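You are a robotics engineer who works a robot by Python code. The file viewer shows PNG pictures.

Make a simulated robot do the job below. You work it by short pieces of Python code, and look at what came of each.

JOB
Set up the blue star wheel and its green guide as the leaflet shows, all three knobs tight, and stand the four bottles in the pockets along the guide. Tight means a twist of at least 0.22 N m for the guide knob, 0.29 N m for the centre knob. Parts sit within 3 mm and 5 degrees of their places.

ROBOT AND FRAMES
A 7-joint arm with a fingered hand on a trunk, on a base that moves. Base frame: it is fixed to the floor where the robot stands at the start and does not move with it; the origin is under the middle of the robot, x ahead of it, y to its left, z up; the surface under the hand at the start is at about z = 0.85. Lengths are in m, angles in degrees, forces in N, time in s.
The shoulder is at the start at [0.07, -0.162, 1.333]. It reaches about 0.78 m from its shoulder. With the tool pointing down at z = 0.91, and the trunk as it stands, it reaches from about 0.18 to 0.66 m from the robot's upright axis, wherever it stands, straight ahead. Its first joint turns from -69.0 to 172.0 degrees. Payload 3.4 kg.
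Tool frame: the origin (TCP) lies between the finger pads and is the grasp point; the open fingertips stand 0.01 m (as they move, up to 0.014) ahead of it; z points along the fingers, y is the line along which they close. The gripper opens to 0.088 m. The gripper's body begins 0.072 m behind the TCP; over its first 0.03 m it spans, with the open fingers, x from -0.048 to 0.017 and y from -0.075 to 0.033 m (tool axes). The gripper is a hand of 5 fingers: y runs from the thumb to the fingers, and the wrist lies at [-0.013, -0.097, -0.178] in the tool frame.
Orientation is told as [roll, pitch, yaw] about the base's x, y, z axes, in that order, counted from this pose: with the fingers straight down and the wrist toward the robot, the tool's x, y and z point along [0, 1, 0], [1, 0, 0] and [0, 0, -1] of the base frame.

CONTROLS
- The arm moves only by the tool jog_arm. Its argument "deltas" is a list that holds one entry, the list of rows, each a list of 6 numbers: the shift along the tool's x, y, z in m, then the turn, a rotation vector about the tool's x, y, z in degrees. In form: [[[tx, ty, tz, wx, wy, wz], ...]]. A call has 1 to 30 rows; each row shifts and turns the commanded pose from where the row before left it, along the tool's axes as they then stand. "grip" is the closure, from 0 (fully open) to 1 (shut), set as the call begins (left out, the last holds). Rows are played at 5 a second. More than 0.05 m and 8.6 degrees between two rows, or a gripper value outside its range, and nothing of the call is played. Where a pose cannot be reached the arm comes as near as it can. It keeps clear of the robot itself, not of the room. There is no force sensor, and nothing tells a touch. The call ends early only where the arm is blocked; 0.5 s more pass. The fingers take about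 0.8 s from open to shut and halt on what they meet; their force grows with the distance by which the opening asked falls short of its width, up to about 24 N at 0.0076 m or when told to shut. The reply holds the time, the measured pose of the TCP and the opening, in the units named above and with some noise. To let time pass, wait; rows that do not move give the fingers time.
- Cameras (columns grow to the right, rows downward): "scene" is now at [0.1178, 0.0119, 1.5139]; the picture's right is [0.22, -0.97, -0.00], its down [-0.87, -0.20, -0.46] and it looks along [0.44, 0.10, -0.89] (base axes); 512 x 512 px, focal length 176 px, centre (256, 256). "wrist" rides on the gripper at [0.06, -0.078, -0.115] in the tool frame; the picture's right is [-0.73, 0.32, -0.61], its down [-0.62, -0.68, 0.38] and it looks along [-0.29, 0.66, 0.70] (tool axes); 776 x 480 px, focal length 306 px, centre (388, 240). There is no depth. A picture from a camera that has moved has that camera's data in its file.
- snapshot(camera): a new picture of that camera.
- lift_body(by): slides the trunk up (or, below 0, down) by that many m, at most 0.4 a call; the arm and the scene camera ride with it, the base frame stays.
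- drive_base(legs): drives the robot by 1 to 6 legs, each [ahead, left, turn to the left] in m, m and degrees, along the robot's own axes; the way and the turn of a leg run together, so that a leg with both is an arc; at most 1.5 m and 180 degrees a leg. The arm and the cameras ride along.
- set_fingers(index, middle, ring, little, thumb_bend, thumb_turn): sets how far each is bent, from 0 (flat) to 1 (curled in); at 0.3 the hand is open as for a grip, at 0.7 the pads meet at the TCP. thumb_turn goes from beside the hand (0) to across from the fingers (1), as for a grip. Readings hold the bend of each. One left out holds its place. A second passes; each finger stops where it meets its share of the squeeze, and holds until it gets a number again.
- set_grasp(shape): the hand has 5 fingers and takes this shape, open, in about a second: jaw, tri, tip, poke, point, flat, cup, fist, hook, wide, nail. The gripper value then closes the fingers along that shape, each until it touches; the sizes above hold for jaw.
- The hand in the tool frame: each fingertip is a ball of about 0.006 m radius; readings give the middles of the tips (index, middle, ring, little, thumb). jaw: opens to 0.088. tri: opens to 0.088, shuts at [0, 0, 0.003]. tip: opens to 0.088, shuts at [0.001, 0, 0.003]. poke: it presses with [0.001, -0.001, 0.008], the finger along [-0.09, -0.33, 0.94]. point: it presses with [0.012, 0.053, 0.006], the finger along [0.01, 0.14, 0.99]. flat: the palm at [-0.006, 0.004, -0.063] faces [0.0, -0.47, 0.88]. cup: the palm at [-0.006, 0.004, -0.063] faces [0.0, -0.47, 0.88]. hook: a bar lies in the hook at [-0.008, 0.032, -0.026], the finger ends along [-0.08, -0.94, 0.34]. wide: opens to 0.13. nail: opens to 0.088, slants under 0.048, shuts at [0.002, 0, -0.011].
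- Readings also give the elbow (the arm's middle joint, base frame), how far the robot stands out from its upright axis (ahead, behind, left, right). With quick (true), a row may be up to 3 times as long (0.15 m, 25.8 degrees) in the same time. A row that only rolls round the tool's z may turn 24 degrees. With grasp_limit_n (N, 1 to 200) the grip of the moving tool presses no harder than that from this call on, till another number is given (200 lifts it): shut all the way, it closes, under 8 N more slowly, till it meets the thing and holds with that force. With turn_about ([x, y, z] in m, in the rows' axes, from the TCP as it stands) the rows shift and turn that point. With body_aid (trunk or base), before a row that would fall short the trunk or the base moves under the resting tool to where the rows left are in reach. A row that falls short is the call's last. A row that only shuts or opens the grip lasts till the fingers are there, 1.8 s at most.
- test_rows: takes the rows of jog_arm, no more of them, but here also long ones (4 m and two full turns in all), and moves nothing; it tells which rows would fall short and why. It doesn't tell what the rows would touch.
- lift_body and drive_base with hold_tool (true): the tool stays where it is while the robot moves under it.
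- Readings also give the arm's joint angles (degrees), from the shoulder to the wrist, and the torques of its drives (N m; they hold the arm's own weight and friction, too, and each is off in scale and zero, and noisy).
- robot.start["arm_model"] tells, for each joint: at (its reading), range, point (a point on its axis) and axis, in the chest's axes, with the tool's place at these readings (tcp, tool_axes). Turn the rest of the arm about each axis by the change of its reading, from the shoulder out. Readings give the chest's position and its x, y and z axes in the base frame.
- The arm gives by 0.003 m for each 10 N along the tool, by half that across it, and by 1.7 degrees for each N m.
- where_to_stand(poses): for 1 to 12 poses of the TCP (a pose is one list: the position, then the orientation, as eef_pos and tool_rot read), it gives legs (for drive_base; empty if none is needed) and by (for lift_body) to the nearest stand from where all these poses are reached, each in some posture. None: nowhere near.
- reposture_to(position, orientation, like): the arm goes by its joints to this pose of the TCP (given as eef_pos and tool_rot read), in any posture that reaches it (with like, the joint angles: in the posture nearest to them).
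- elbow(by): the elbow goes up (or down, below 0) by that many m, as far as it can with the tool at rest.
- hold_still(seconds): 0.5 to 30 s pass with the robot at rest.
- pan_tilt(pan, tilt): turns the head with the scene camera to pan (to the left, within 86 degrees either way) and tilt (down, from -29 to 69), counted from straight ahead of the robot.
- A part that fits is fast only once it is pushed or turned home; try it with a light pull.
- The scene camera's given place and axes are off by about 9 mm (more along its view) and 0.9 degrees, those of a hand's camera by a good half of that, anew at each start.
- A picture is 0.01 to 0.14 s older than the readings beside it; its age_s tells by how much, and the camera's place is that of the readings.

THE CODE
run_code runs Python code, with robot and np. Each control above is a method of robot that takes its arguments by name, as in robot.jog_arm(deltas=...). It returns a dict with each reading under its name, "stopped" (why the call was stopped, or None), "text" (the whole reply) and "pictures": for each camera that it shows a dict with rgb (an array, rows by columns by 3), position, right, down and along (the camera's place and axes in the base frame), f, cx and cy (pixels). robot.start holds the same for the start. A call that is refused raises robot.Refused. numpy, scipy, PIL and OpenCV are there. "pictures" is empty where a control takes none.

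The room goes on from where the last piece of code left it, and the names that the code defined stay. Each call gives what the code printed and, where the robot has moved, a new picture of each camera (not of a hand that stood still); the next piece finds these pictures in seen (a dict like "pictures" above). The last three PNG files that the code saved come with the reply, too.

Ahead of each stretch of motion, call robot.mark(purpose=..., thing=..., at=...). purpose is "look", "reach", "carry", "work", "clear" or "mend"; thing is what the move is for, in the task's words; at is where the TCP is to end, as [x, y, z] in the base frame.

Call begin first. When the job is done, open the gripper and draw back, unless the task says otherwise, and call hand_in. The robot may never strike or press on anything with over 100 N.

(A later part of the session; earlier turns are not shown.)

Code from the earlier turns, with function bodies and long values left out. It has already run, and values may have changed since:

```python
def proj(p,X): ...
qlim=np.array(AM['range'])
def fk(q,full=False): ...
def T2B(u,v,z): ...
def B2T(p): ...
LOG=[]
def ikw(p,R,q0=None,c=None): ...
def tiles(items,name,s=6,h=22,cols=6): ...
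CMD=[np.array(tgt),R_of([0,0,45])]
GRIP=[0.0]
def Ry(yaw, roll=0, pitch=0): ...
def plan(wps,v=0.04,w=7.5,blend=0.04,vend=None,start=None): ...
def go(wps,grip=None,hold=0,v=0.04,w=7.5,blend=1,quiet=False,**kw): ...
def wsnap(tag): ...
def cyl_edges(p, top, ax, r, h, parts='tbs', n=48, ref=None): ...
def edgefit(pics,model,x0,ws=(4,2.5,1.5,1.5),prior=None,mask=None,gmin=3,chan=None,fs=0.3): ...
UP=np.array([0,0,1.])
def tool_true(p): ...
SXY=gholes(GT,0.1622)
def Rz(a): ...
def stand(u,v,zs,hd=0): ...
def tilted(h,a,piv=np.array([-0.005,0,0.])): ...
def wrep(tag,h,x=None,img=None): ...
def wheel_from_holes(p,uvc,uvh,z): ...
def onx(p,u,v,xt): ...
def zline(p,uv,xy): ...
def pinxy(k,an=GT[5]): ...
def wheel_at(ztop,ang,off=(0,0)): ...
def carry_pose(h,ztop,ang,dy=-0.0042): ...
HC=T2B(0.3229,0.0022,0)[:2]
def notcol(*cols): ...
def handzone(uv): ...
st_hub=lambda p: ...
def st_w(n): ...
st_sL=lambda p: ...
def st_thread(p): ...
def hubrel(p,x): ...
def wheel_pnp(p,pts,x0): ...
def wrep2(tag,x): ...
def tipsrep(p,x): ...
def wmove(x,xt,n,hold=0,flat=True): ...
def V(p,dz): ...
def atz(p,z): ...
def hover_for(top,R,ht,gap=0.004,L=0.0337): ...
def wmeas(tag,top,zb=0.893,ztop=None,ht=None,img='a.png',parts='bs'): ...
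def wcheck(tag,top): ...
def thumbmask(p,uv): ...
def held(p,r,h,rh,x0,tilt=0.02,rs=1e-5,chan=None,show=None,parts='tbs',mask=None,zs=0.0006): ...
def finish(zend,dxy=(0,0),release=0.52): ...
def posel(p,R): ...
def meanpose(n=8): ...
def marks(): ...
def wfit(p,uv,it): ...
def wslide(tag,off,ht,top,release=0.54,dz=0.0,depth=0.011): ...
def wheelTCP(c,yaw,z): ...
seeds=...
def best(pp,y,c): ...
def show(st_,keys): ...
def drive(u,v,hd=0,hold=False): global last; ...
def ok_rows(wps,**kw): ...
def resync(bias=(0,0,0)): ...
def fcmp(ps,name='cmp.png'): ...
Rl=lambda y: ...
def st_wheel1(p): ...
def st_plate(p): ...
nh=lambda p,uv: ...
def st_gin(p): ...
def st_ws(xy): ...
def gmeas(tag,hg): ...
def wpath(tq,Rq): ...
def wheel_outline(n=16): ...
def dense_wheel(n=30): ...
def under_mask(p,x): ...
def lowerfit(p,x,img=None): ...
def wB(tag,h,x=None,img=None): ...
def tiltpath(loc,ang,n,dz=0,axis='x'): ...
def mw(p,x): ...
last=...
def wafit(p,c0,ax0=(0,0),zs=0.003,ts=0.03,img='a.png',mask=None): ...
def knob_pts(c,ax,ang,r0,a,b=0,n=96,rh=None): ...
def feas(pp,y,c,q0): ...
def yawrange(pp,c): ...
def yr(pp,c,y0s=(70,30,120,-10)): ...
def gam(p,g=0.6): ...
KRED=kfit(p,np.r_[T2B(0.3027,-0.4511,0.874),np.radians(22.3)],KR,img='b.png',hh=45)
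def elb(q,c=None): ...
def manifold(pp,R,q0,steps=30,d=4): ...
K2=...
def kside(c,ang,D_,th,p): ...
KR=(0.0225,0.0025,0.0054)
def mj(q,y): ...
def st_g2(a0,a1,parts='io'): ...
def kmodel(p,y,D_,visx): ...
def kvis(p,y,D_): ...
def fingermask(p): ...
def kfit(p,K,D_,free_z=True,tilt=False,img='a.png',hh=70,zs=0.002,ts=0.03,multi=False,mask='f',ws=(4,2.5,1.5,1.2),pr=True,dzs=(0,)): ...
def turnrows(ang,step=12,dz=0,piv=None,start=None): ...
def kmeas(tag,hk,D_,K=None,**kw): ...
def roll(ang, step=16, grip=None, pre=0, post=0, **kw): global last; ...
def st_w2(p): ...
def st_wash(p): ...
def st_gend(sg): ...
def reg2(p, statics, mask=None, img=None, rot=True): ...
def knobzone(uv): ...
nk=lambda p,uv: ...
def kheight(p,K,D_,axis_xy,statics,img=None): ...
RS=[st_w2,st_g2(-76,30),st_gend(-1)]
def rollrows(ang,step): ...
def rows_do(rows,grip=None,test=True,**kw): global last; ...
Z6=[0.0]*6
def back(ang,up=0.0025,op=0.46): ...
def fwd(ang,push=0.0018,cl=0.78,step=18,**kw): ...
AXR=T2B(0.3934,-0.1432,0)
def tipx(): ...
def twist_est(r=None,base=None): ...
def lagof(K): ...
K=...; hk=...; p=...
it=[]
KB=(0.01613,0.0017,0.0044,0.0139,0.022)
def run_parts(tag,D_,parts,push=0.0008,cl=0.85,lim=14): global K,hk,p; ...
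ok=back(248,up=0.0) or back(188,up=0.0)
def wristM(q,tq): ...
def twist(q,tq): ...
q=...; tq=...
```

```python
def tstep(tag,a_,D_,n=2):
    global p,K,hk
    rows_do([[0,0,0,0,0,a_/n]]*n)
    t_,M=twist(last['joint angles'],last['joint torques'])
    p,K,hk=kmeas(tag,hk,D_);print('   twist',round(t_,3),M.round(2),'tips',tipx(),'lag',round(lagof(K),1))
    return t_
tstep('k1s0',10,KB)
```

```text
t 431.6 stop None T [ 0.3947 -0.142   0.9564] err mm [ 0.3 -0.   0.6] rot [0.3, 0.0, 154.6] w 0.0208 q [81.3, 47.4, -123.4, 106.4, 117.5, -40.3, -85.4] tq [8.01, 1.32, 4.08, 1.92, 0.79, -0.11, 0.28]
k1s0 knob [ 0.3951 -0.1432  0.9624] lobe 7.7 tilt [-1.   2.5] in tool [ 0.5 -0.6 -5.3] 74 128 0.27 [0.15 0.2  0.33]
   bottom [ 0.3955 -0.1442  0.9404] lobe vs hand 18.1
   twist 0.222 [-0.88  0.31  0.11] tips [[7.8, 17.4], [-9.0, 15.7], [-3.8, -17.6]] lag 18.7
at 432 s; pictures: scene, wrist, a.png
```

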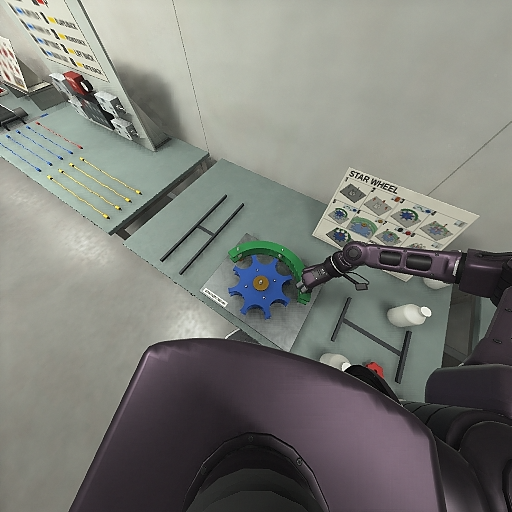

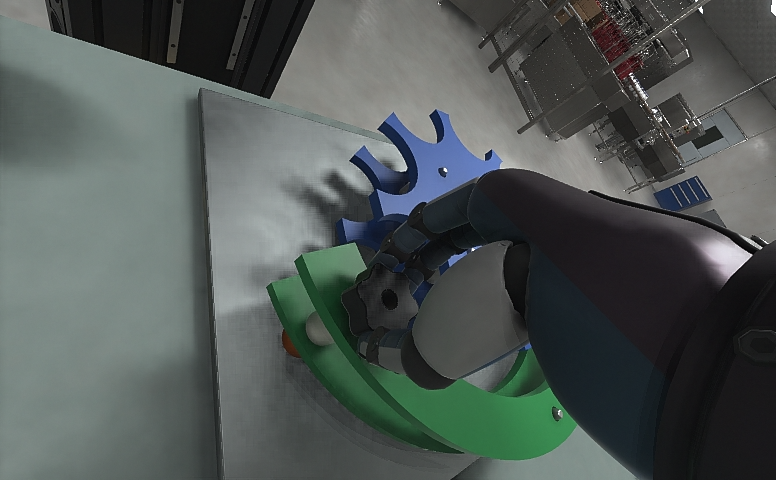

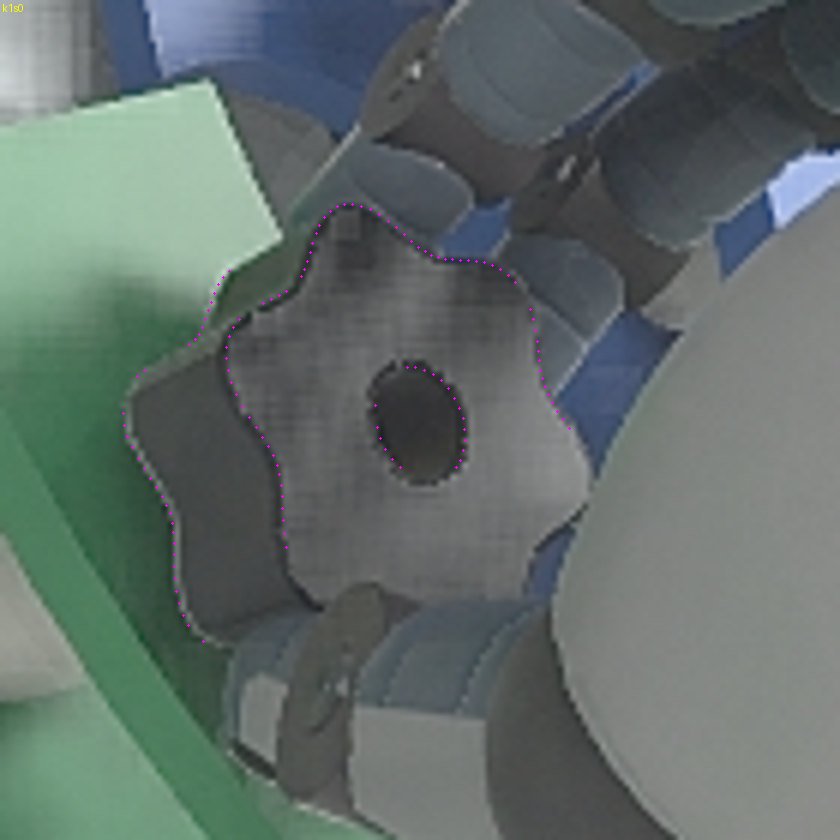

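```python
tstep('k1s1',15,KB,3)
```

```text
t 432.7 stop None T [ 0.3943 -0.1408  0.9584] err mm [-0.1  1.2  2.6] rot [0.2, -0.2, 140.0] w 0.0196 q [81.3, 51.1, -124.8, 110.8, 110.8, -30.3, -69.8] tq [7.3, 0.97, 2.91, 3.73, 0.86, -0.2, 0.54]
k1s1 knob [ 0.3942 -0.1424  0.9629] lobe 57.1 tilt [0.8 1.7] in tool [ 1.5 -0.9 -5. ] 87 144 0.3 [0.08 0.19 0.27]
   bottom [ 0.3939 -0.1431  0.9409] lobe vs hand 22.1
   twist 0.485 [-0.66  0.69  0.16] tips [[9.7, 18.0], [-7.9, 16.4], [-2.6, -19.2]] lag 23.1
at 433 s; pictures: scene, wrist, a.png
```

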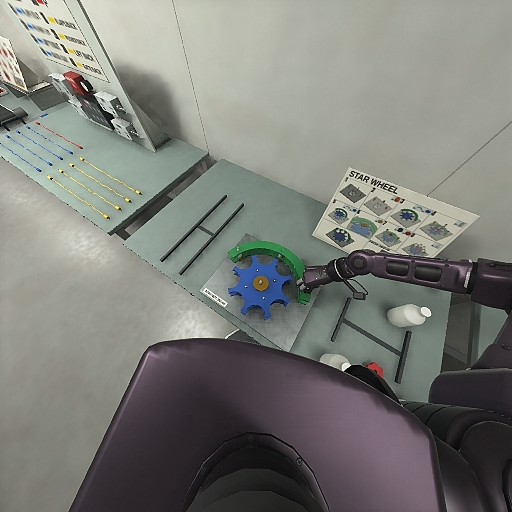

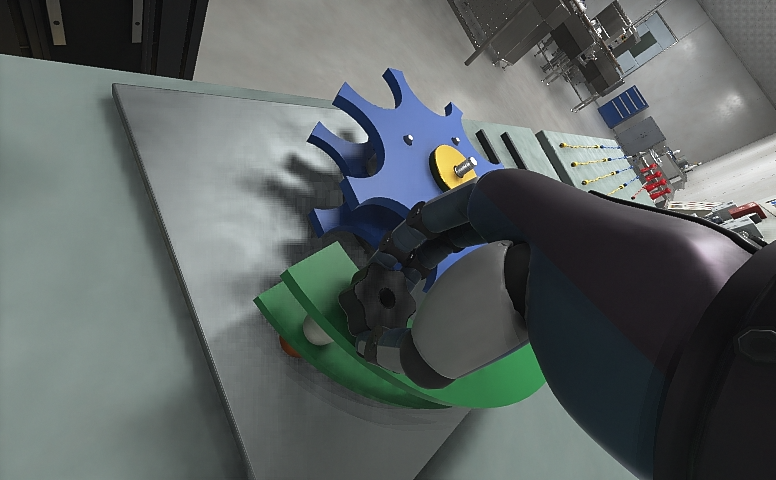

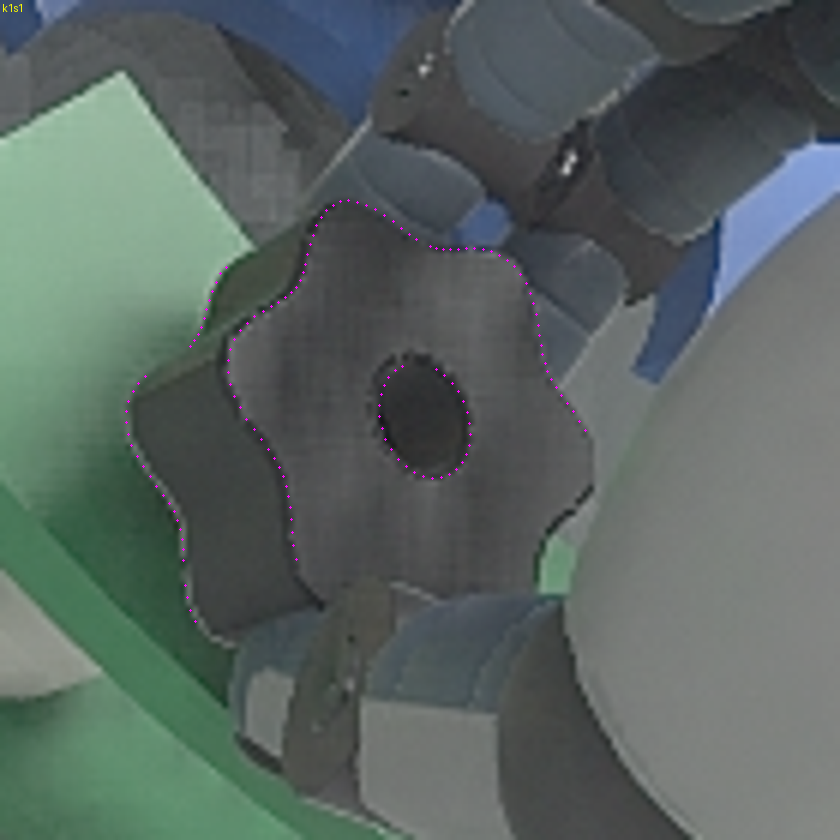

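```python
import inspect
for i in range(4):
    r=robot.snapshot(camera='wrist')
    if 'joint torques' in r: print(r['joint torques'],twist(r['joint angles'],r['joint torques']))
from PIL import Image
Image.fromarray(r['pictures']['wrist']['rgb']).save('w.png')
r=robot.snapshot(camera='scene');Image.fromarray(r['pictures']['scene']['rgb']).resize((1024,1024),Image.LANCZOS).save('s.png')
print(r['text'])
```

```text
taken
at 433 s; pictures: w.png, s.png
```

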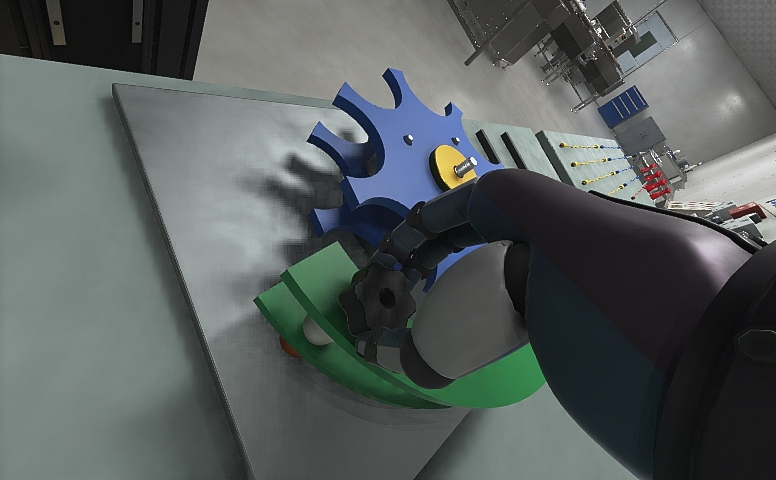

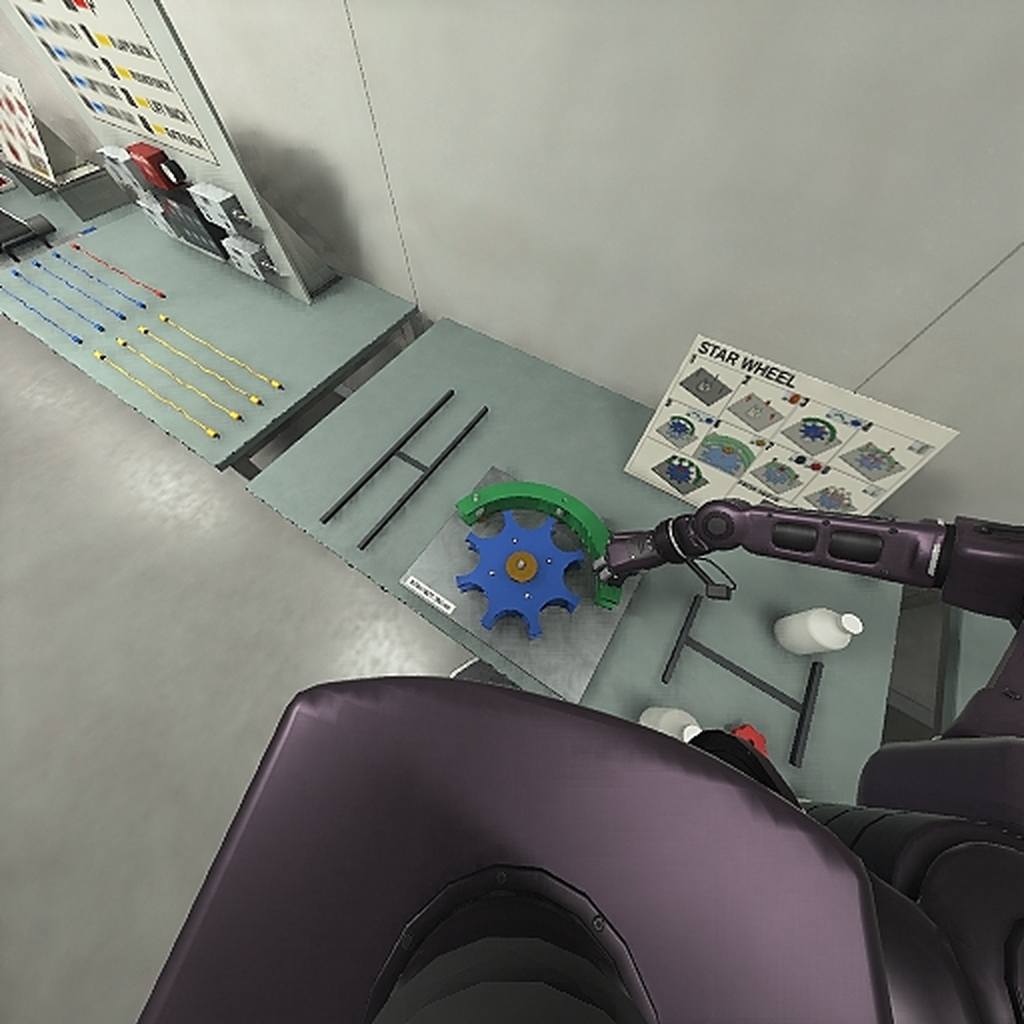

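```python
print(last['joint angles'],last['joint torques'],last['fingertips'])
robot.mark(purpose='work',thing='black guide knob',at=[float(a) for a in CMD[0]])
t_=tstep('k1z',8,KB)
print(last['joint angles'],last['joint torques'],last['fingertips'],last['tool_rot'],posel(*CMD))
```

```text
[81.3, 51.1, -124.8, 110.8, 110.8, -30.3, -69.8] [7.3, 0.97, 2.91, 3.73, 0.86, -0.2, 0.54] [[0.0097, 0.018, 0.0029], [-0.0079, 0.0164, 0.0022], [-0.021, -0.0051, -0.0551], [-0.0315, -0.0038, -0.0586], [-0.0026, -0.0192, 0.0018]]
t 433.5 stop None T [ 0.394  -0.1412  0.9582] err mm [-0.4  0.8  2.4] rot [0.1, -0.1, 132.0] w 0.0203 q [80.6, 53.1, -124.9, 113.4, 102.1, -25.7, -56.8] tq [5.99, 1.26, 2.54, 2.75, 0.71, 0.06, 0.55]
k1z knob [ 0.394  -0.1424  0.9627] lobe 51.3 tilt [1.5 1. ] in tool [ 1.2 -1.1 -5.6] 91 128 0.23 [0.06 0.2  0.27]
   bottom [ 0.3935 -0.1427  0.9407] lobe vs hand 24.3
   twist 0.551 [-0.45  0.51  0.31] tips [[7.6, 17.0], [-9.1, 16.2], [-3.3, -19.1]] lag 25.3
[80.6, 53.1, -124.9, 113.4, 102.1, -25.7, -56.8] [5.99, 1.26, 2.54, 2.75, 0.71, 0.06, 0.55] [[0.0076, 0.017, 0.0028], [-0.0091, 0.0162, 0.0026], [-0.021, -0.0051, -0.0551], [-0.0315, -0.0038, -0.0586], [-0.0033, -0.0191, 0.0018]] [0.1, -0.1, 132.0] [0.4177047253951249, -0.035073652717180465, 0.9558223567171783, 0.0, 0.0, 131.00000000000006]
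at 434 s; pictures: scene, wrist, a.png
```

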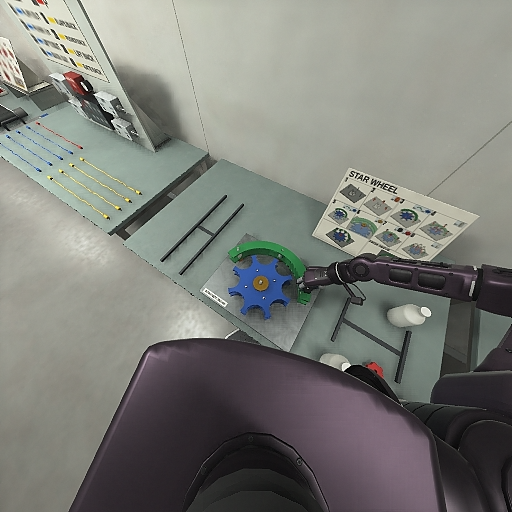

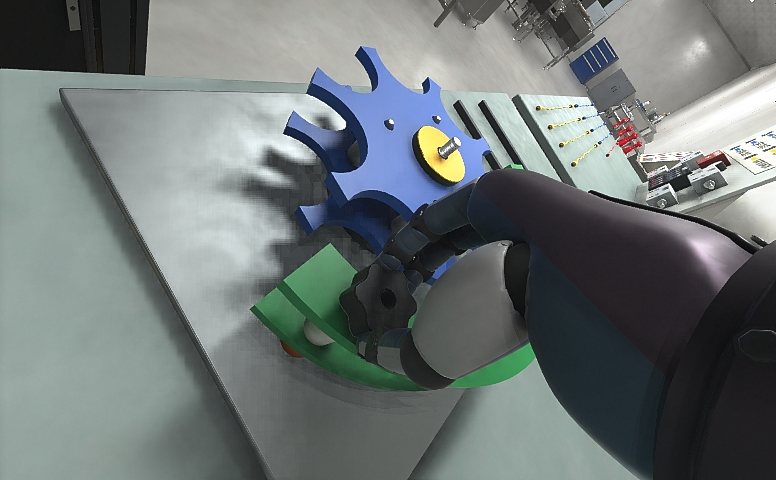

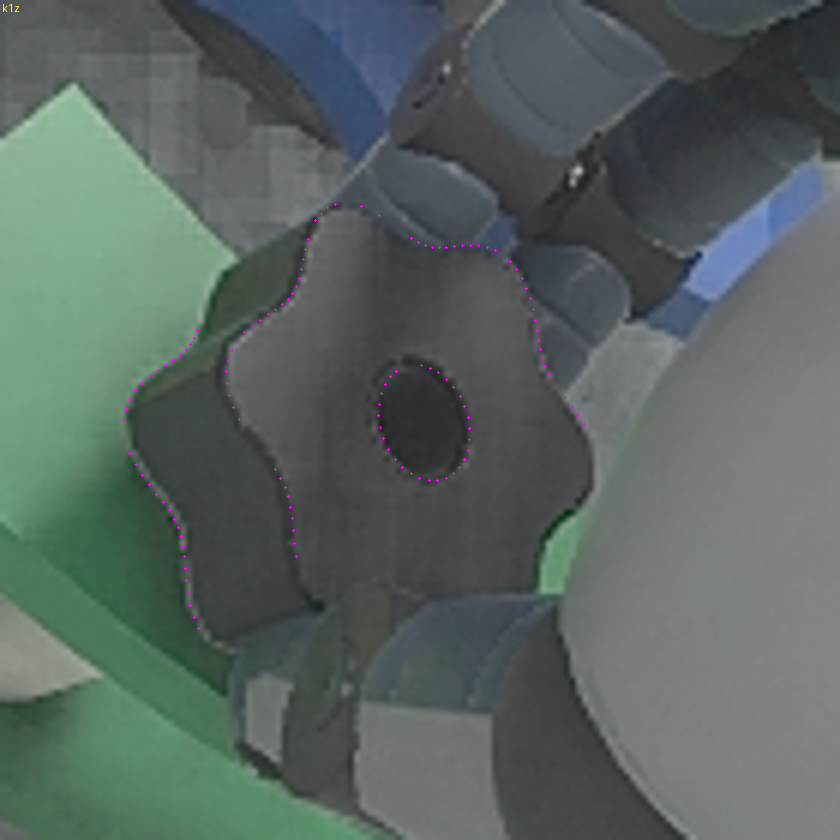

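```python
print(seeds); print(qlim); print(B2T(K2[:3]) if len(K2)>=3 else K2,K2,KRED)
print(last['trunk travel left (down, up)'],last['chest position'],last['elbow'],last["joints allow a turn about the tool's z of"])
pk2=atz(K2,0.8685);pkr=atz(KRED,0.870)
pL=atz(SXY[2],0.958);pC=atz(HC,0.968)
zs=last['chest position'][2]
for (u,v,hd) in [(0.035,-0.152,20),(0.035,-0.08,20),(0.035,-0.05,10),(0.035,0.0,10),(0.035,0.0,0),(0.035,0.05,20),(0.035,0.14,20),(0.035,-0.152,40),(0.06,-0.1,40)]:
    c=stand(u,v,zs,hd)
    print((u,v,hd),'k2',[round(best(pk2,y,c)[0]) for y in(2.6,62.6)],'red',[round(best(pkr,y,c)[0]) for y in(112.3,172.3,232.3)],'L',yr(pL,c),'C',yr(pC,c))
```

```text
[array([ 65.,  40., -95.,  70.,  60., -45.,  10.]), array([  80.,   80., -105.,  110.,  100.,  -35.,  -40.]), array([ 60.,   0., -95.,  60.,  60., -40.,  10.]), array([  80.,  120., -100.,  120.,  100.,  -40.,  -60.])]
[[ -66.  170.]
 [ -23.  147.]
 [-147.  147.]
 [   2.  144.]
 [-164.  164.]
 [ -81.   81.]
 [-172.  172.]]
[ 0.20467801 -0.44351774  0.8697    ] [ 0.31249461 -0.37543067  0.8697      0.56966707  0.          0.        ] [ 0.40871912 -0.35752359  0.874       0.38575444  0.          0.        ]
[-0.832, 0.108] [0.0766, -0.1373, 1.3455] [0.5201, -0.3052, 1.2943] [0.0, -200.0]
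(0.035, -0.152, 20) k2 [4, 22] red [10, 25, 12] L [0, 160] C [10, 290]
(0.035, -0.08, 20) k2 [8, 21] red [2, 9, 6] L [-20, 200] C [50, 290]
(0.035, -0.05, 10) k2 [15, 23] red [22, 7, -1] L [-10, 190] C [50, 290]
(0.035, 0.0, 10) k2 [22, 22] red [11, -1, 2] L [-30, 220] C [40, 290]
(0.035, 0.0, 0) k2 [26, 21] red [9, -1, 4] L [0, 180] C [40, 290]
(0.035, 0.05, 20) k2 [10, 3] red [-1, -1, 4] L [40, 290] C [80, 280]
(0.035, 0.14, 20) k2 [13, -1] red [-1, -1, 31] L [30, 290] C [50, 250]
(0.035, -0.152, 40) k2 [2, 6] red [18, 4, 12] L [-60, 200] C [60, 290]
(0.06, -0.1, 40) k2 [2, 2] red [19, -1, 7] L [-10, 280] C [90, 320]
at 434 s; pictures: none, as the robot has not moved
```

```python
p0=CMD[0].copy()
hov=atz(KRED,0.925)
wps=[(V(p0,0.03),None,0.02),(T2B(0.385,-0.20,1.025),Ry(128)),(T2B(0.335,-0.40,1.02),Ry(168)),(atz(KRED,0.975),Ry(172.3)),(hov,Ry(172.3),0.03)]
print(ok_rows(wps), ok_rows(wps+[(atz(KRED,0.869),None,0.02)]))
P=plan(wps+[(atz(KRED,0.869),None,0.02)]);print(len(P))
q=np.array(last['joint angles'])
for a in P[::2]+[P[-1]]:
    q,e,er=ikw(a[0],a[1],q);print(B2T(a[0]).round(3),q.round(0),round(e,4),elb(q).round(3))
```

```text
True True
17
[ 0.394 -0.142  0.965] [  82.   54. -125.  115.  101.  -26.  -55.] 0.0 [ 0.424 -0.431  1.301]
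[ 0.39  -0.169  1.004] [  87.   61. -123.  120.  107.  -35.  -63.] 0.0 [ 0.406 -0.463  1.32 ]
[ 0.376 -0.235  1.024] [  90.   72. -122.  122.  113.  -51.  -84.] 0.0 [ 0.367 -0.507  1.33 ]
[ 0.359 -0.305  1.022] [  90.   82. -123.  122.  113.  -65. -103.] 0.0 [ 0.327 -0.537  1.33 ]
[ 0.341 -0.376  1.021] [  90.   91. -123.  120.  107.  -78. -121.] 0.0 [ 0.285 -0.56   1.33 ]
[ 0.314 -0.433  0.991] [  86.   96. -127.  117.  100.  -78. -136.] 0.0 [ 0.254 -0.572  1.329]
[ 0.302 -0.451  0.939] [  80.   90. -134.  110.   99.  -66. -142.] 0.0 [ 0.28  -0.562  1.323]
[ 0.302 -0.451  0.896] [  72.   81. -136.  103.  104.  -55. -146.] 0.0 [ 0.316 -0.542  1.306]
[ 0.302 -0.451  0.869] [  67.   76. -136.   97.  108.  -50. -149.] 0.0 [ 0.334 -0.527  1.29 ]
[ 0.302 -0.451  0.869] [  67.   76. -136.   97.  108.  -50. -149.] 0.0 [ 0.334 -0.527  1.29 ]
at 434 s; pictures: scene, wrist
```

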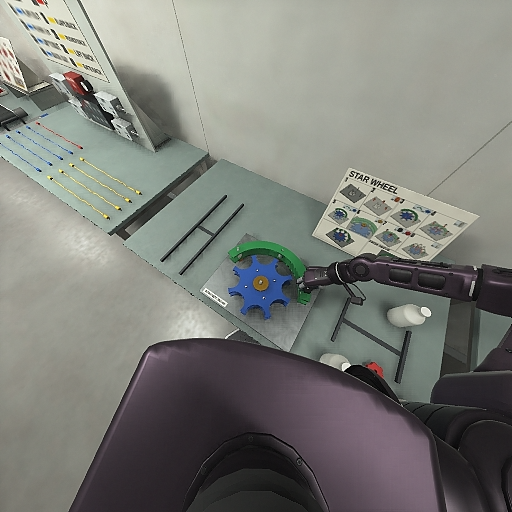

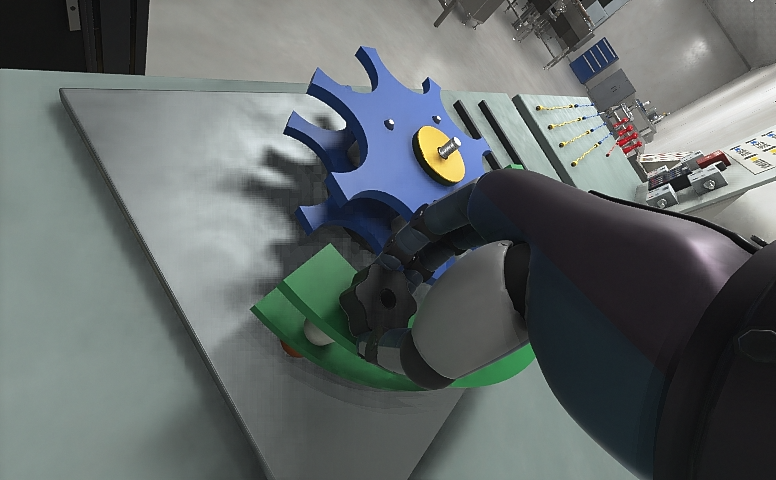

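```python
robot.mark(purpose='clear',thing='black guide knob',at=[float(a) for a in V(p0,0.03)])
rows_do([Z6,Z6,[0,0,-0.006,0,0,0],[0,0,-0.012,0,0,0],[0,0,-0.012,0,0,0]],grip=0.3,grasp_limit_n=15);GRIP[0]=0.3
print('baseline twist',twist(last['joint angles'],last['joint torques']))
pk1=wsnap('k1done')
robot.mark(purpose='reach',thing='red centre knob',at=[float(a) for a in atz(KRED,0.869)])
if ok_rows(wps[1:]): go(wps[1:])
print('baseline twist',twist(last['joint angles'],last['joint torques']))
pr1=wsnap('red1')
Image.fromarray(gam(pk1)).save('b.png')
```

```text
t 435.8 stop None T [ 0.392  -0.1431  0.9879] err mm [-2.4 -1.1  2.1] rot [0.0, 0.0, 131.0] w 0.0612 q [82.4, 56.7, -121.1, 118.1, 98.7, -30.2, -50.9] tq [7.28, 0.44, 4.11, 1.54, 0.25, 0.37, -0.04]
baseline twist (np.float64(-0.10440222100785458), array([-0.67241696,  0.03167405, -0.07394553]))
t 439.6 stop None T [ 0.301  -0.4531  0.9273] err mm [-1.3 -2.   2.3] rot [-0.1, 0.0, -172.6] w 0.0612 q [70.0, 88.1, -126.3, 108.3, 100.0, -63.3, -142.7] tq [2.66, 3.12, 2.65, 1.13, 0.22, -0.37, 0.05]
baseline twist (np.float64(0.01768236101123917), array([-0.42830005,  0.06874844,  0.0108054 ]))
Traceback (most recent call last):
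  File "code214", line 9, in <module>
    Image.fromarray(gam(pk1)).save('b.png')
    ~~~~~~~~~~~~~~~^^^^^^^^^^
AttributeError: 'dict' object has no attribute '__array_interface__'
at 440 s; pictures: scene, wrist
```

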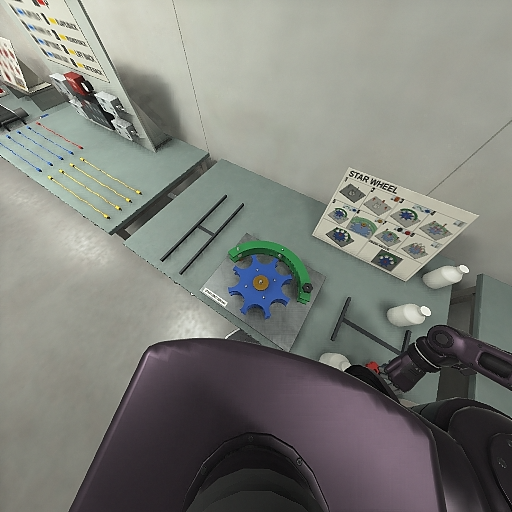

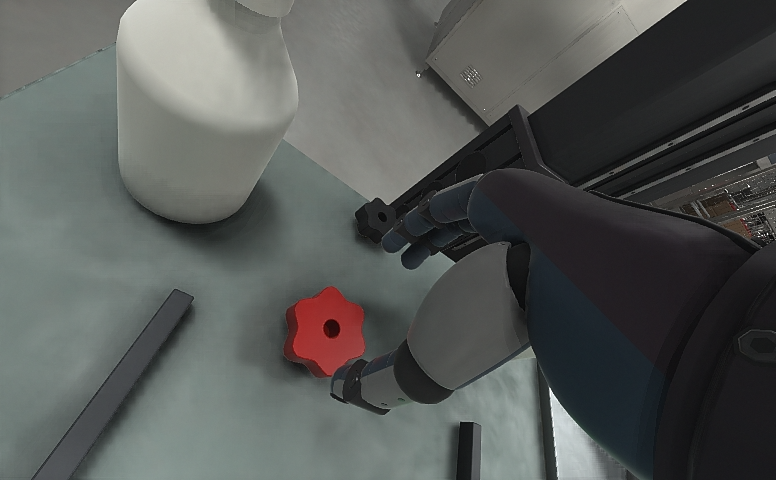

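```python
print(KR if 'KR' in globals() else None)
KR=(0.0225,0.0025,0.0054,0.014,0.024)
Kr=kfit(pr1,KRED,KR,free_z=False,multi=True,hh=60,ws=(6,4,2.5,1.5,1.2))
```

```text
(0.0225, 0.0025, 0.0054)
red1 knob [ 0.304  -0.4515  0.874 ] lobe 22.4 tilt [0. 0.] in tool [-1.4 -2.  52.9] 80 156 0.31 [0.04 0.04 2.97]
at 440 s; pictures: a.png
```

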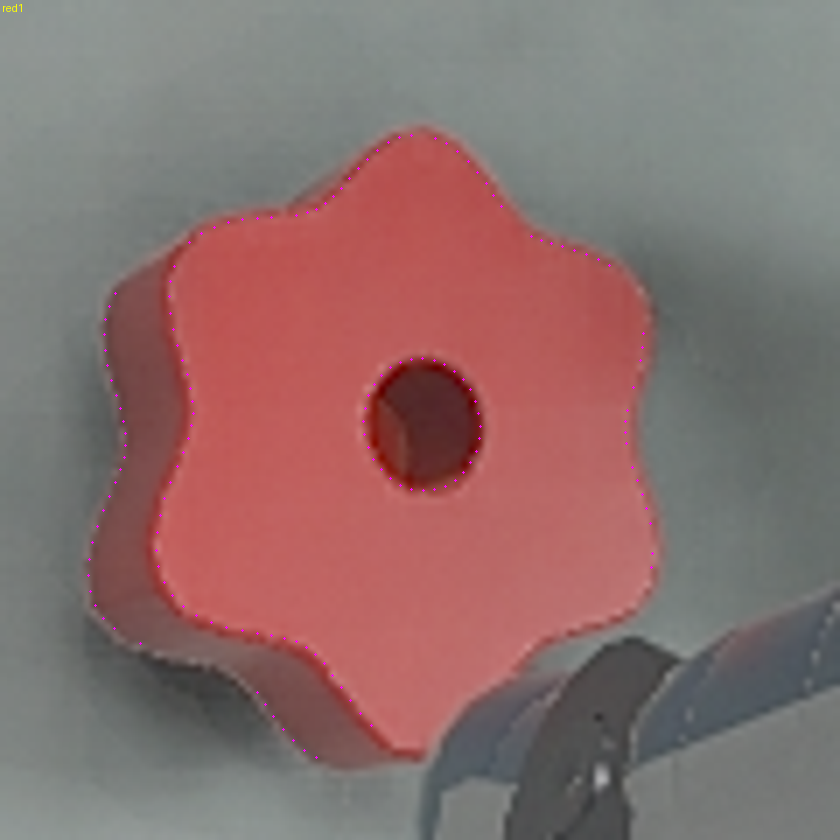

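```python
vx=kvis(pr1,Kr,KR)
y,i=edgefit(pr1,lambda p,y:kmodel(p,np.r_[y[:4],0,0],(0.0225,y[4],y[5],y[6]),vx),np.r_[Kr[:4],0.0025,0.0054,0.014],ws=(2.5,1.5,1.2),gmin=1.2,mask=fingermask(pr1))
print(B2T(y[:3]).round(4),np.degrees(y[3])%60,y[4:].round(4),i['med'],(i['sd']*1e3).round(2))
K2n=kfit(pr1,K2,KB,free_z=True,multi=False,img=None)
Kk=kfit(pk1,np.r_[atz(SXY[0],0.960),np.radians(51.3)],KB,free_z=True,multi=True,hh=110)
print([(j,p_['tag']) for j,p_ in enumerate(LOG) if p_['cam']=='wrist'][-75:])
```

```text
[ 0.3052 -0.4527  0.8775] 22.363824982955958 [0.0025 0.0053 0.0136] 0.2 [0.13 0.07 0.26 2.68 0.04 0.05 0.18]
red1 knob [ 0.2029 -0.4425  0.8717] lobe 33.1 tilt [0. 0.] in tool [ 3.2 99.5 55. ] 153 192 0.11 [0.4  0.08 0.4 ]
k1done knob [ 0.3945 -0.1422  0.9603] lobe 51.3 tilt [0. 0.] in tool [-2.1  0.2 27. ] 113 197 0.29 [0.04 0.17 0.26]
[(109, 'w1h'), (110, 'w1i'), (112, 'w7a'), (114, 'w7g'), (115, 'w7h'), (116, 'w7i'), (117, 'w6g'), (118, 'w6h'), (119, 'w6i'), (120, 'rs'), (121, 'w3a'), (123, 'w3g'), (124, 'w3h'), (125, 'w3i'), (126, 'w2g'), (127, 'w2h'), (128, 'w2i'), (130, 'gl0'), (131, 'g2a'), (132, 'g2b'), (133, 'g2c'), (134, 'g2d'), (135, 'g2e'), (136, 'g2f'), (138, 'g2g'), (139, 'g2h'), (140, 'g2i'), (141, 'B1'), (142, 'B2'), (143, 'B3'), (144, 'B4'), (145, 'B5'), (146, 'B6'), (147, 'B7'), (148, 'B8'), (149, 'B9'), (150, 'Wa1'), (151, 'Wa2'), (152, 'Wa3'), (153, 'Wa4'), (154, 'Wa5'), (155, 'Wa6'), (156, 'Wa7'), (157, 'Wa8'), (158, 'Wa9'), (159, 'Wa10'), (160, 'k2a'), (161, 'k1b'), (162, 'k1c'), (163, 'k1d'), (164, 'k1e'), (165, 'k1f'), (166, 'k1g'), (167, 'k1h'), (168, 'k1i'), (169, 'k1j'), (170, 'k1k'), (171, 'k1l0'), (172, 'k1l1'), (173, 'k1m'), (174, 'k1n'), (175, 'k1o'), (176, 'k1p0'), (177, 'k1p1'), (178, 'k1q0'), (179, 'k1q1'), (180, 'k1q2'), (181, 'k1q3'),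 (182, 'k1r0'), (183, 'k1r1'), (184, 'k1s0'), (185, 'k1s1'), (186, 'k1z'), (187, 'k1done'), (188, 'red1')]
at 440 s; pictures: a.png
```

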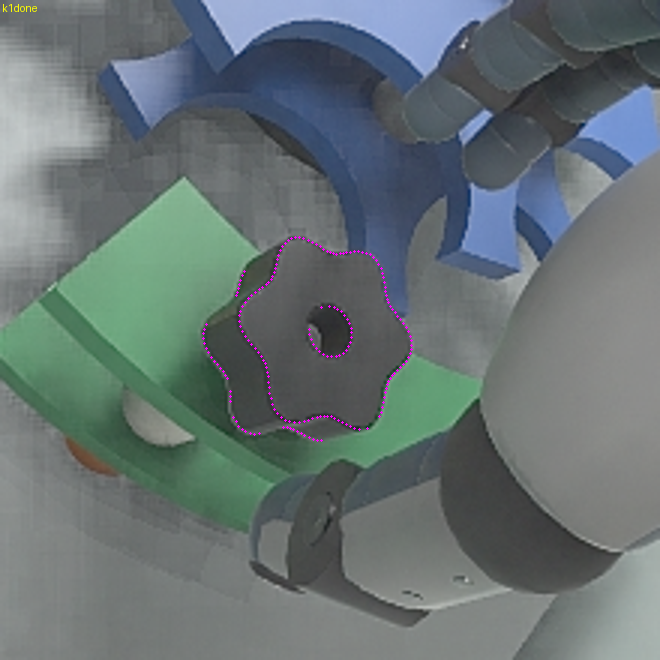

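```python
cands=[]
for j in list(range(100,189)):
    p_=LOG[j]
    if p_['cam']!='wrist':continue
    uv=proj(p_,Kr[:3][None])[0];d=(Kr[:3]-p_['position'])@p_['along']
    if d>0.05 and 30<uv[0]<746 and 30<uv[1]<450 and np.linalg.norm(Kr[:3]-p_['position'])<0.33:
        c_=p_['rgb'][int(uv[1])-8:int(uv[1])+8,int(uv[0])-8:int(uv[0])+8].reshape(-1,3).mean(0)
        if c_[0]>1.6*c_[1]:cands.append(j);print(j,p_['tag'],uv.round(0),B2T(p_['position']).round(3),c_.round(0))
tiles([(LOG[j],proj(LOG[j],Kr[:3][None])[0],[proj(LOG[j],kmodel(LOG[j],Kr,KR,kvis(LOG[j],Kr,KR))[0])],LOG[j]['tag']) for j in cands[-6:]],'a.png',s=4,h=55,cols=3)
```

```text
160 k2a [330. 436.] [ 0.151 -0.457  1.159] [121.  34.  32.]
188 red1 [331. 329.] [ 0.368 -0.519  1.039] [67. 17. 15.]
at 440 s; pictures: a.png
```

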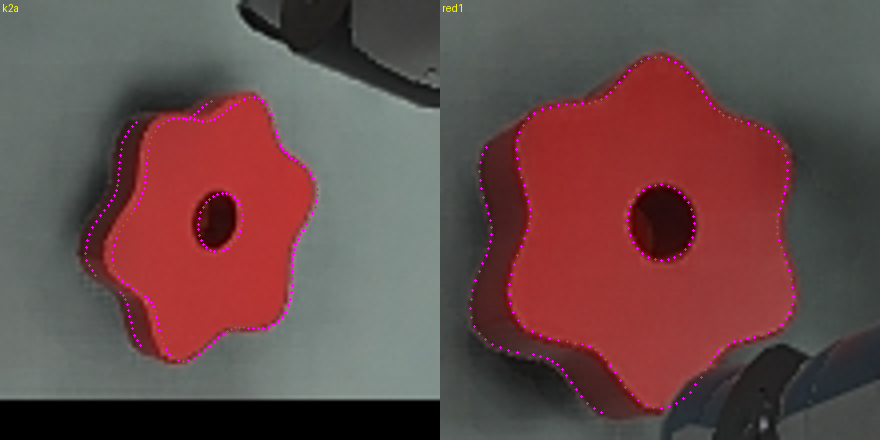

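```python
pa=LOG[160];VX={id(pa):kvis(pa,Kr,KR),id(pr1):kvis(pr1,Kr,KR)}
y,i=edgefit([pa,pr1],lambda p,y:kmodel(p,np.r_[y[:4],0,0],(y[7],y[4],y[5],y[6]),VX[id(p)]),np.r_[Kr[:4],0.0025,0.0054,0.014,0.023],ws=(4,2.5,1.5,1.2),gmin=1.2)
print(B2T(y[:3]).round(4),np.degrees(y[3])%60,y[4:].round(4),i['med'],(i['sd']*1e3).round(2))
yr_=y.copy()
VX={id(pa):kvis(pa,K2n,KB),id(pr1):kvis(pr1,K2n,KB)}
y,i=edgefit([pa,pr1],lambda p,y:kmodel(p,np.r_[y[:4],0,0],(y[7],y[4],y[5],y[6]),VX[id(p)]),np.r_[K2n[:4],0.0017,0.0044,0.014,0.0161],ws=(4,2.5,1.5,1.2),gmin=1.2)
print(B2T(y[:3]).round(4),np.degrees(y[3])%60,y[4:].round(4),i['med'],(i['sd']*1e3).round(2))
t,R=tool_true(pr1);print(B2T(t).round(4),B2T(CMD[0]).round(4),pr1['fingertips'])
```

```text
[ 0.3033 -0.4511  0.873 ] 22.265152484354505 [0.0024 0.0054 0.0141 0.0231] 0.22 [0.03 0.03 0.06 2.21 0.03 0.06 0.17 0.02]
[ 0.2043 -0.4435  0.8732] 32.50911219887466 [0.0017 0.0044 0.0137 0.0159] 0.19 [0.03 0.04 0.05 3.62 0.03 0.07 0.1  0.03]
[ 0.3018 -0.4527  0.9268] [ 0.3023 -0.4511  0.925 ] [[0.0079, 0.0361, 0.0046], [-0.0062, 0.0372, 0.0037], [-0.0215, -0.0058, -0.0478], [-0.0299, -0.007, -0.0521], [0.0008, -0.0375, 0.0016]]
at 440 s; pictures: none, as the robot has not moved
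```

```python
KR=(0.0231,0.0024,0.0054,0.014,0.022)
Kr=kfit(pr1,np.r_[yr_[:4]],KR,free_z=True,img=None)
t,R=tool_true(pr1);err=t-CMD[0];print(B2T(err))
Rg=Ry(172.3);tgt=Kr[:3]-Rg@np.array([0.0006,0.0003,-0.004])-err;print(B2T(tgt))
w_=[(V(tgt,0.02),Rg,0.025),(tgt,Rg,0.012)]
if ok_rows(w_): go(w_)
pr2=wsnap('red2');Kr2=kfit(pr2,Kr,KR,free_z=True,hh=100)
```

```text
red1 knob [ 0.3036 -0.451   0.8735] lobe 22.4 tilt [0. 0.] in tool [-1.8 -1.5 53.4] 120 181 0.21 [0.12 0.06 0.23]
[-0.00043607 -0.00159066  0.00184572]
[ 0.30445817 -0.44883716  0.86760952]
t 440.9 stop None T [ 0.3035 -0.4499  0.8691] err mm [-1.  -1.   1.5] rot [-0.1, 0.0, -172.6] w 0.0612 q [58.6, 77.9, -124.2, 97.9, 104.6, -53.7, -146.7] tq [3.35, 5.59, 1.67, 1.13, 0.11, -0.35, 0.06]
red2 knob [ 0.3034 -0.4512  0.8721] lobe 22.6 tilt [0. 0.] in tool [ 1.7  0.3 -3.1] 93 154 0.28 [0.12 0.06 0.16]
at 441 s; pictures: scene, wrist, a.png
```

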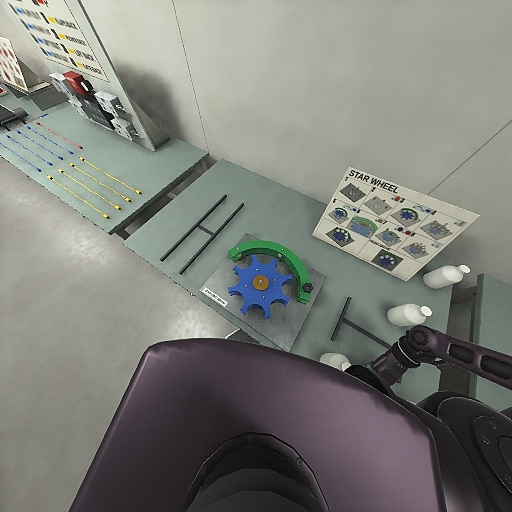

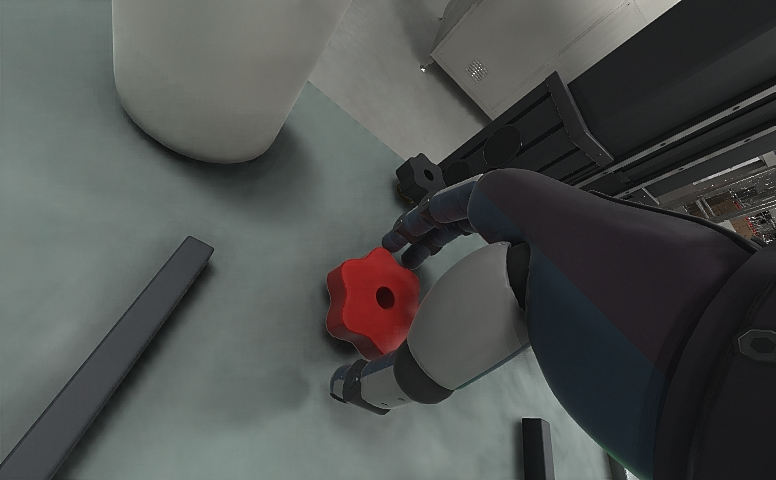

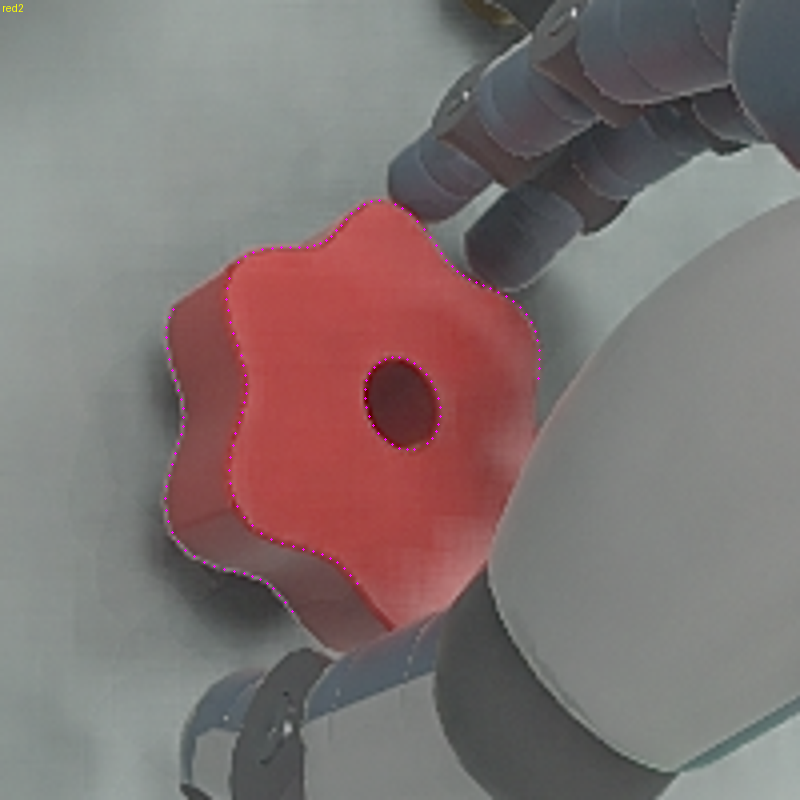

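```python
rows_do([[0.0007,0,0.0005,0,0,0],Z6,Z6],grip=0.66,grasp_limit_n=15);GRIP[0]=0.66
print(last['fingertips'])
robot.mark(purpose='carry',thing='red centre knob',at=[float(a) for a in atz(HC,0.969)])
w_=[(V(CMD[0],0.03),None,0.012)]
if ok_rows(w_): go(w_)
p,K,hk=kmeas('red3',np.array([0.001,0.0003,-0.0036]),KR,hh=100);print(hk,last['fingertips'])
```

```text
t 442.4 stop None T [ 0.3036 -0.4504  0.8685] err mm [-0.8 -0.9  1.4] rot [-0.1, 0.0, -172.6] w 0.0381 q [58.5, 77.9, -124.3, 97.8, 104.7, -53.6, -146.9] tq [3.33, 5.59, 1.96, 1.02, 0.17, -0.35, 0.01]
[[0.0065, 0.0255, 0.0034], [-0.0072, 0.0257, 0.003], [-0.0213, -0.0058, -0.0522], [-0.0291, -0.0073, -0.0569], [-0.0004, -0.0263, 0.0037]]
t 443.8 stop None T [ 0.3028 -0.4513  0.8991] err mm [-1.6 -1.8  2. ] rot [-0.2, 0.0, -172.6] w 0.0381 q [61.9, 83.5, -122.3, 103.7, 101.6, -58.9, -144.2] tq [3.02, 5.19, 2.39, 1.24, 0.18, -0.42, 0.04]
red3 knob [ 0.3038 -0.4518  0.903 ] lobe 23.1 tilt [0.6 1.2] in tool [ 1.1 -0.2 -4.2] 113 135 0.13 [0.11 0.06 0.18]
   bottom [ 0.3036 -0.4523  0.881 ] lobe vs hand 0.7
[ 0.00105874 -0.00024006 -0.00419425] [[0.0065, 0.0255, 0.0034], [-0.0072, 0.0257, 0.003], [-0.0212, -0.0053, -0.0535], [-0.0311, -0.0056, -0.0588], [-0.0009, -0.0262, 0.0032]]
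at 444 s; pictures: scene, wrist, a.png
```

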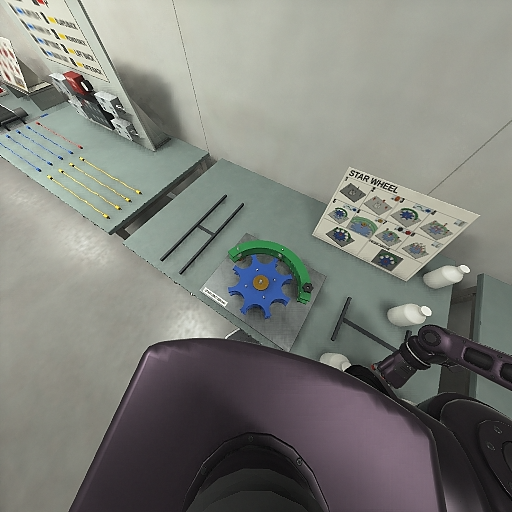

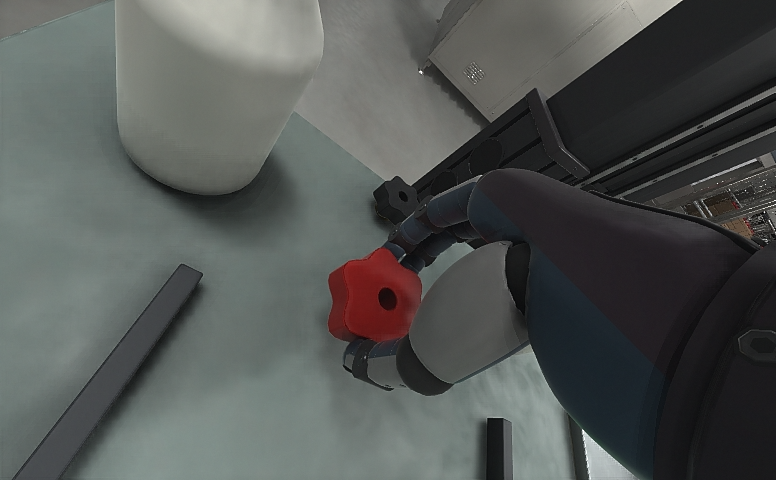

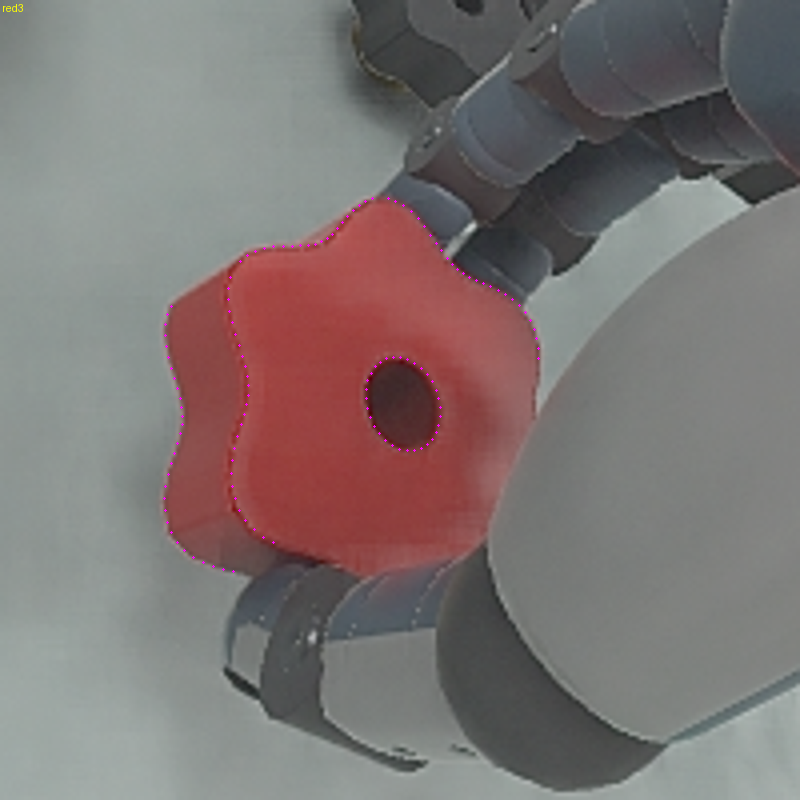

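```python
def carry(y): return [(atz(CMD[0],0.985),None),(T2B(0.32,-0.38,1.03),Ry(175)),(T2B(0.33,-0.2,1.03),Ry(205)),(atz(HC,1.025)+T2B(0,-0.03,0),Ry(y-15)),(atz(HC,1.012),Ry(y))]
for y in(290,280,270):
    print(y,ok_rows(carry(y)+[(atz(HC,0.968),None)]))
for ye in(10,20,30,40):
    print(ye,ok_rows(carry(280)+[(atz(HC,0.968),None)]+[(atz(HC,0.968),Ry(a)) for a in np.linspace(280,ye,5)[1:]],w=14))
```

```text
would fall short: row 9, 10, 11, 12, 13, 14, 15, 16, 17, 18, 19, 20, 21, 22, 23 (row 9: joint 1, 2 at its end (1 is at the shoulder); short by 0.014 m and 2.0 degrees; another posture of the arm reaches the last pose; with body_aid the robot looks for a place from which the rows are in reach)
fingertips at the last pose, as now bent (base frame): [[0.33, 0.066, 0.967], [0.319, 0.058, 0.967], [0.29, 0.076, 1.023], [0.281, 0.071, 1.028], [0.294, 0.104, 0.966]]
290 False
would fall short: row 9, 10, 11, 12, 13, 14, 15, 16, 17, 18, 19, 20, 21, 22 (row 9: joint 1, 2 at its end (1 is at the shoulder); short by 0.008 m and 1.0 degrees; another posture of the arm reaches the last pose; with body_aid the robot looks for a place from which the rows are in reach)
fingertips at the last pose, as now bent (base frame): [[0.327, 0.063, 0.967], [0.314, 0.057, 0.967], [0.288, 0.079, 1.023], [0.279, 0.076, 1.028], [0.297, 0.107, 0.966]]
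280 False
would fall short: row 10, 11, 12, 13, 14, 15, 16, 17, 18, 19, 20, 21 (row 10: joint 1, 2 at its end (1 is at the shoulder); short by 0.036 m and 6.0 degrees; another posture of the arm reaches the last pose; with body_aid the robot looks for a place from which the rows are in reach)
fingertips at the last pose, as now bent (base frame): [[0.323, 0.06, 0.966], [0.31, 0.056, 0.966], [0.288, 0.083, 1.023], [0.278, 0.081, 1.028], [0.302, 0.108, 0.966]]
270 False
would fall short: row 5, 6, 7, 8, 9, 10, 11, 12, 13, 14, 15, 16, 17, 18, 19 (row 5: joint 1, 2 at its end (1 is at the shoulder); short by 0.011 m and 2.0 degrees; another posture of the arm reaches the last pose; with body_aid the robot looks for a place from which the rows are in reach)
fingertips at the last pose, as now bent (base frame): [[0.33, 0.101, 0.966], [0.336, 0.088, 0.966], [0.314, 0.063, 1.023], [0.317, 0.053, 1.028], [0.286, 0.072, 0.966]]
10 False
would fall short: row 5, 6, 7, 8, 9, 10, 11, 12, 13, 14, 15, 16, 17, 18 (row 5: joint 1, 2 at its end (1 is at the shoulder); short by 0.054 m and 11.0 degrees; another posture of the arm reaches the last pose; with body_aid the robot looks for a place from which the rows are in reach)
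fingertips at the last pose, as now bent (base frame): [[0.327, 0.104, 0.966], [0.335, 0.093, 0.966], [0.318, 0.064, 1.023], [0.322, 0.055, 1.028], [0.289, 0.068, 0.966]]
20 False
would fall short: row 5, 6, 7, 8, 9, 10, 11, 12, 13, 14, 15, 16, 17, 18 (row 5: joint 1, 2 at its end (1 is at the shoulder); short by 0.017 m and 3.0 degrees; another posture of the arm reaches the last pose; with body_aid the robot looks for a place from which the rows are in reach)
fingertips at the last pose, as now bent (base frame): [[0.323, 0.107, 0.966], [0.333, 0.097, 0.966], [0.321, 0.065, 1.023], [0.327, 0.058, 1.028], [0.292, 0.065, 0.966]]
30 False
would fall short: row 5, 6, 7, 8, 9, 10, 11, 12, 13, 14, 15, 16, 17 (row 5: joint 1, 2 at its end (1 is at the shoulder); short by 0.06 m and 12.0 degrees; another posture of the arm reaches the last pose; with body_aid the robot looks for a place from which the rows are in reach)
fingertips at the last pose, as now bent (base frame): [[0.319, 0.109, 0.967], [0.33, 0.101, 0.967], [0.324, 0.068, 1.024], [0.331, 0.061, 1.029], [0.295, 0.062, 0.967]]
40 False
at 444 s; pictures: scene, wrist
```

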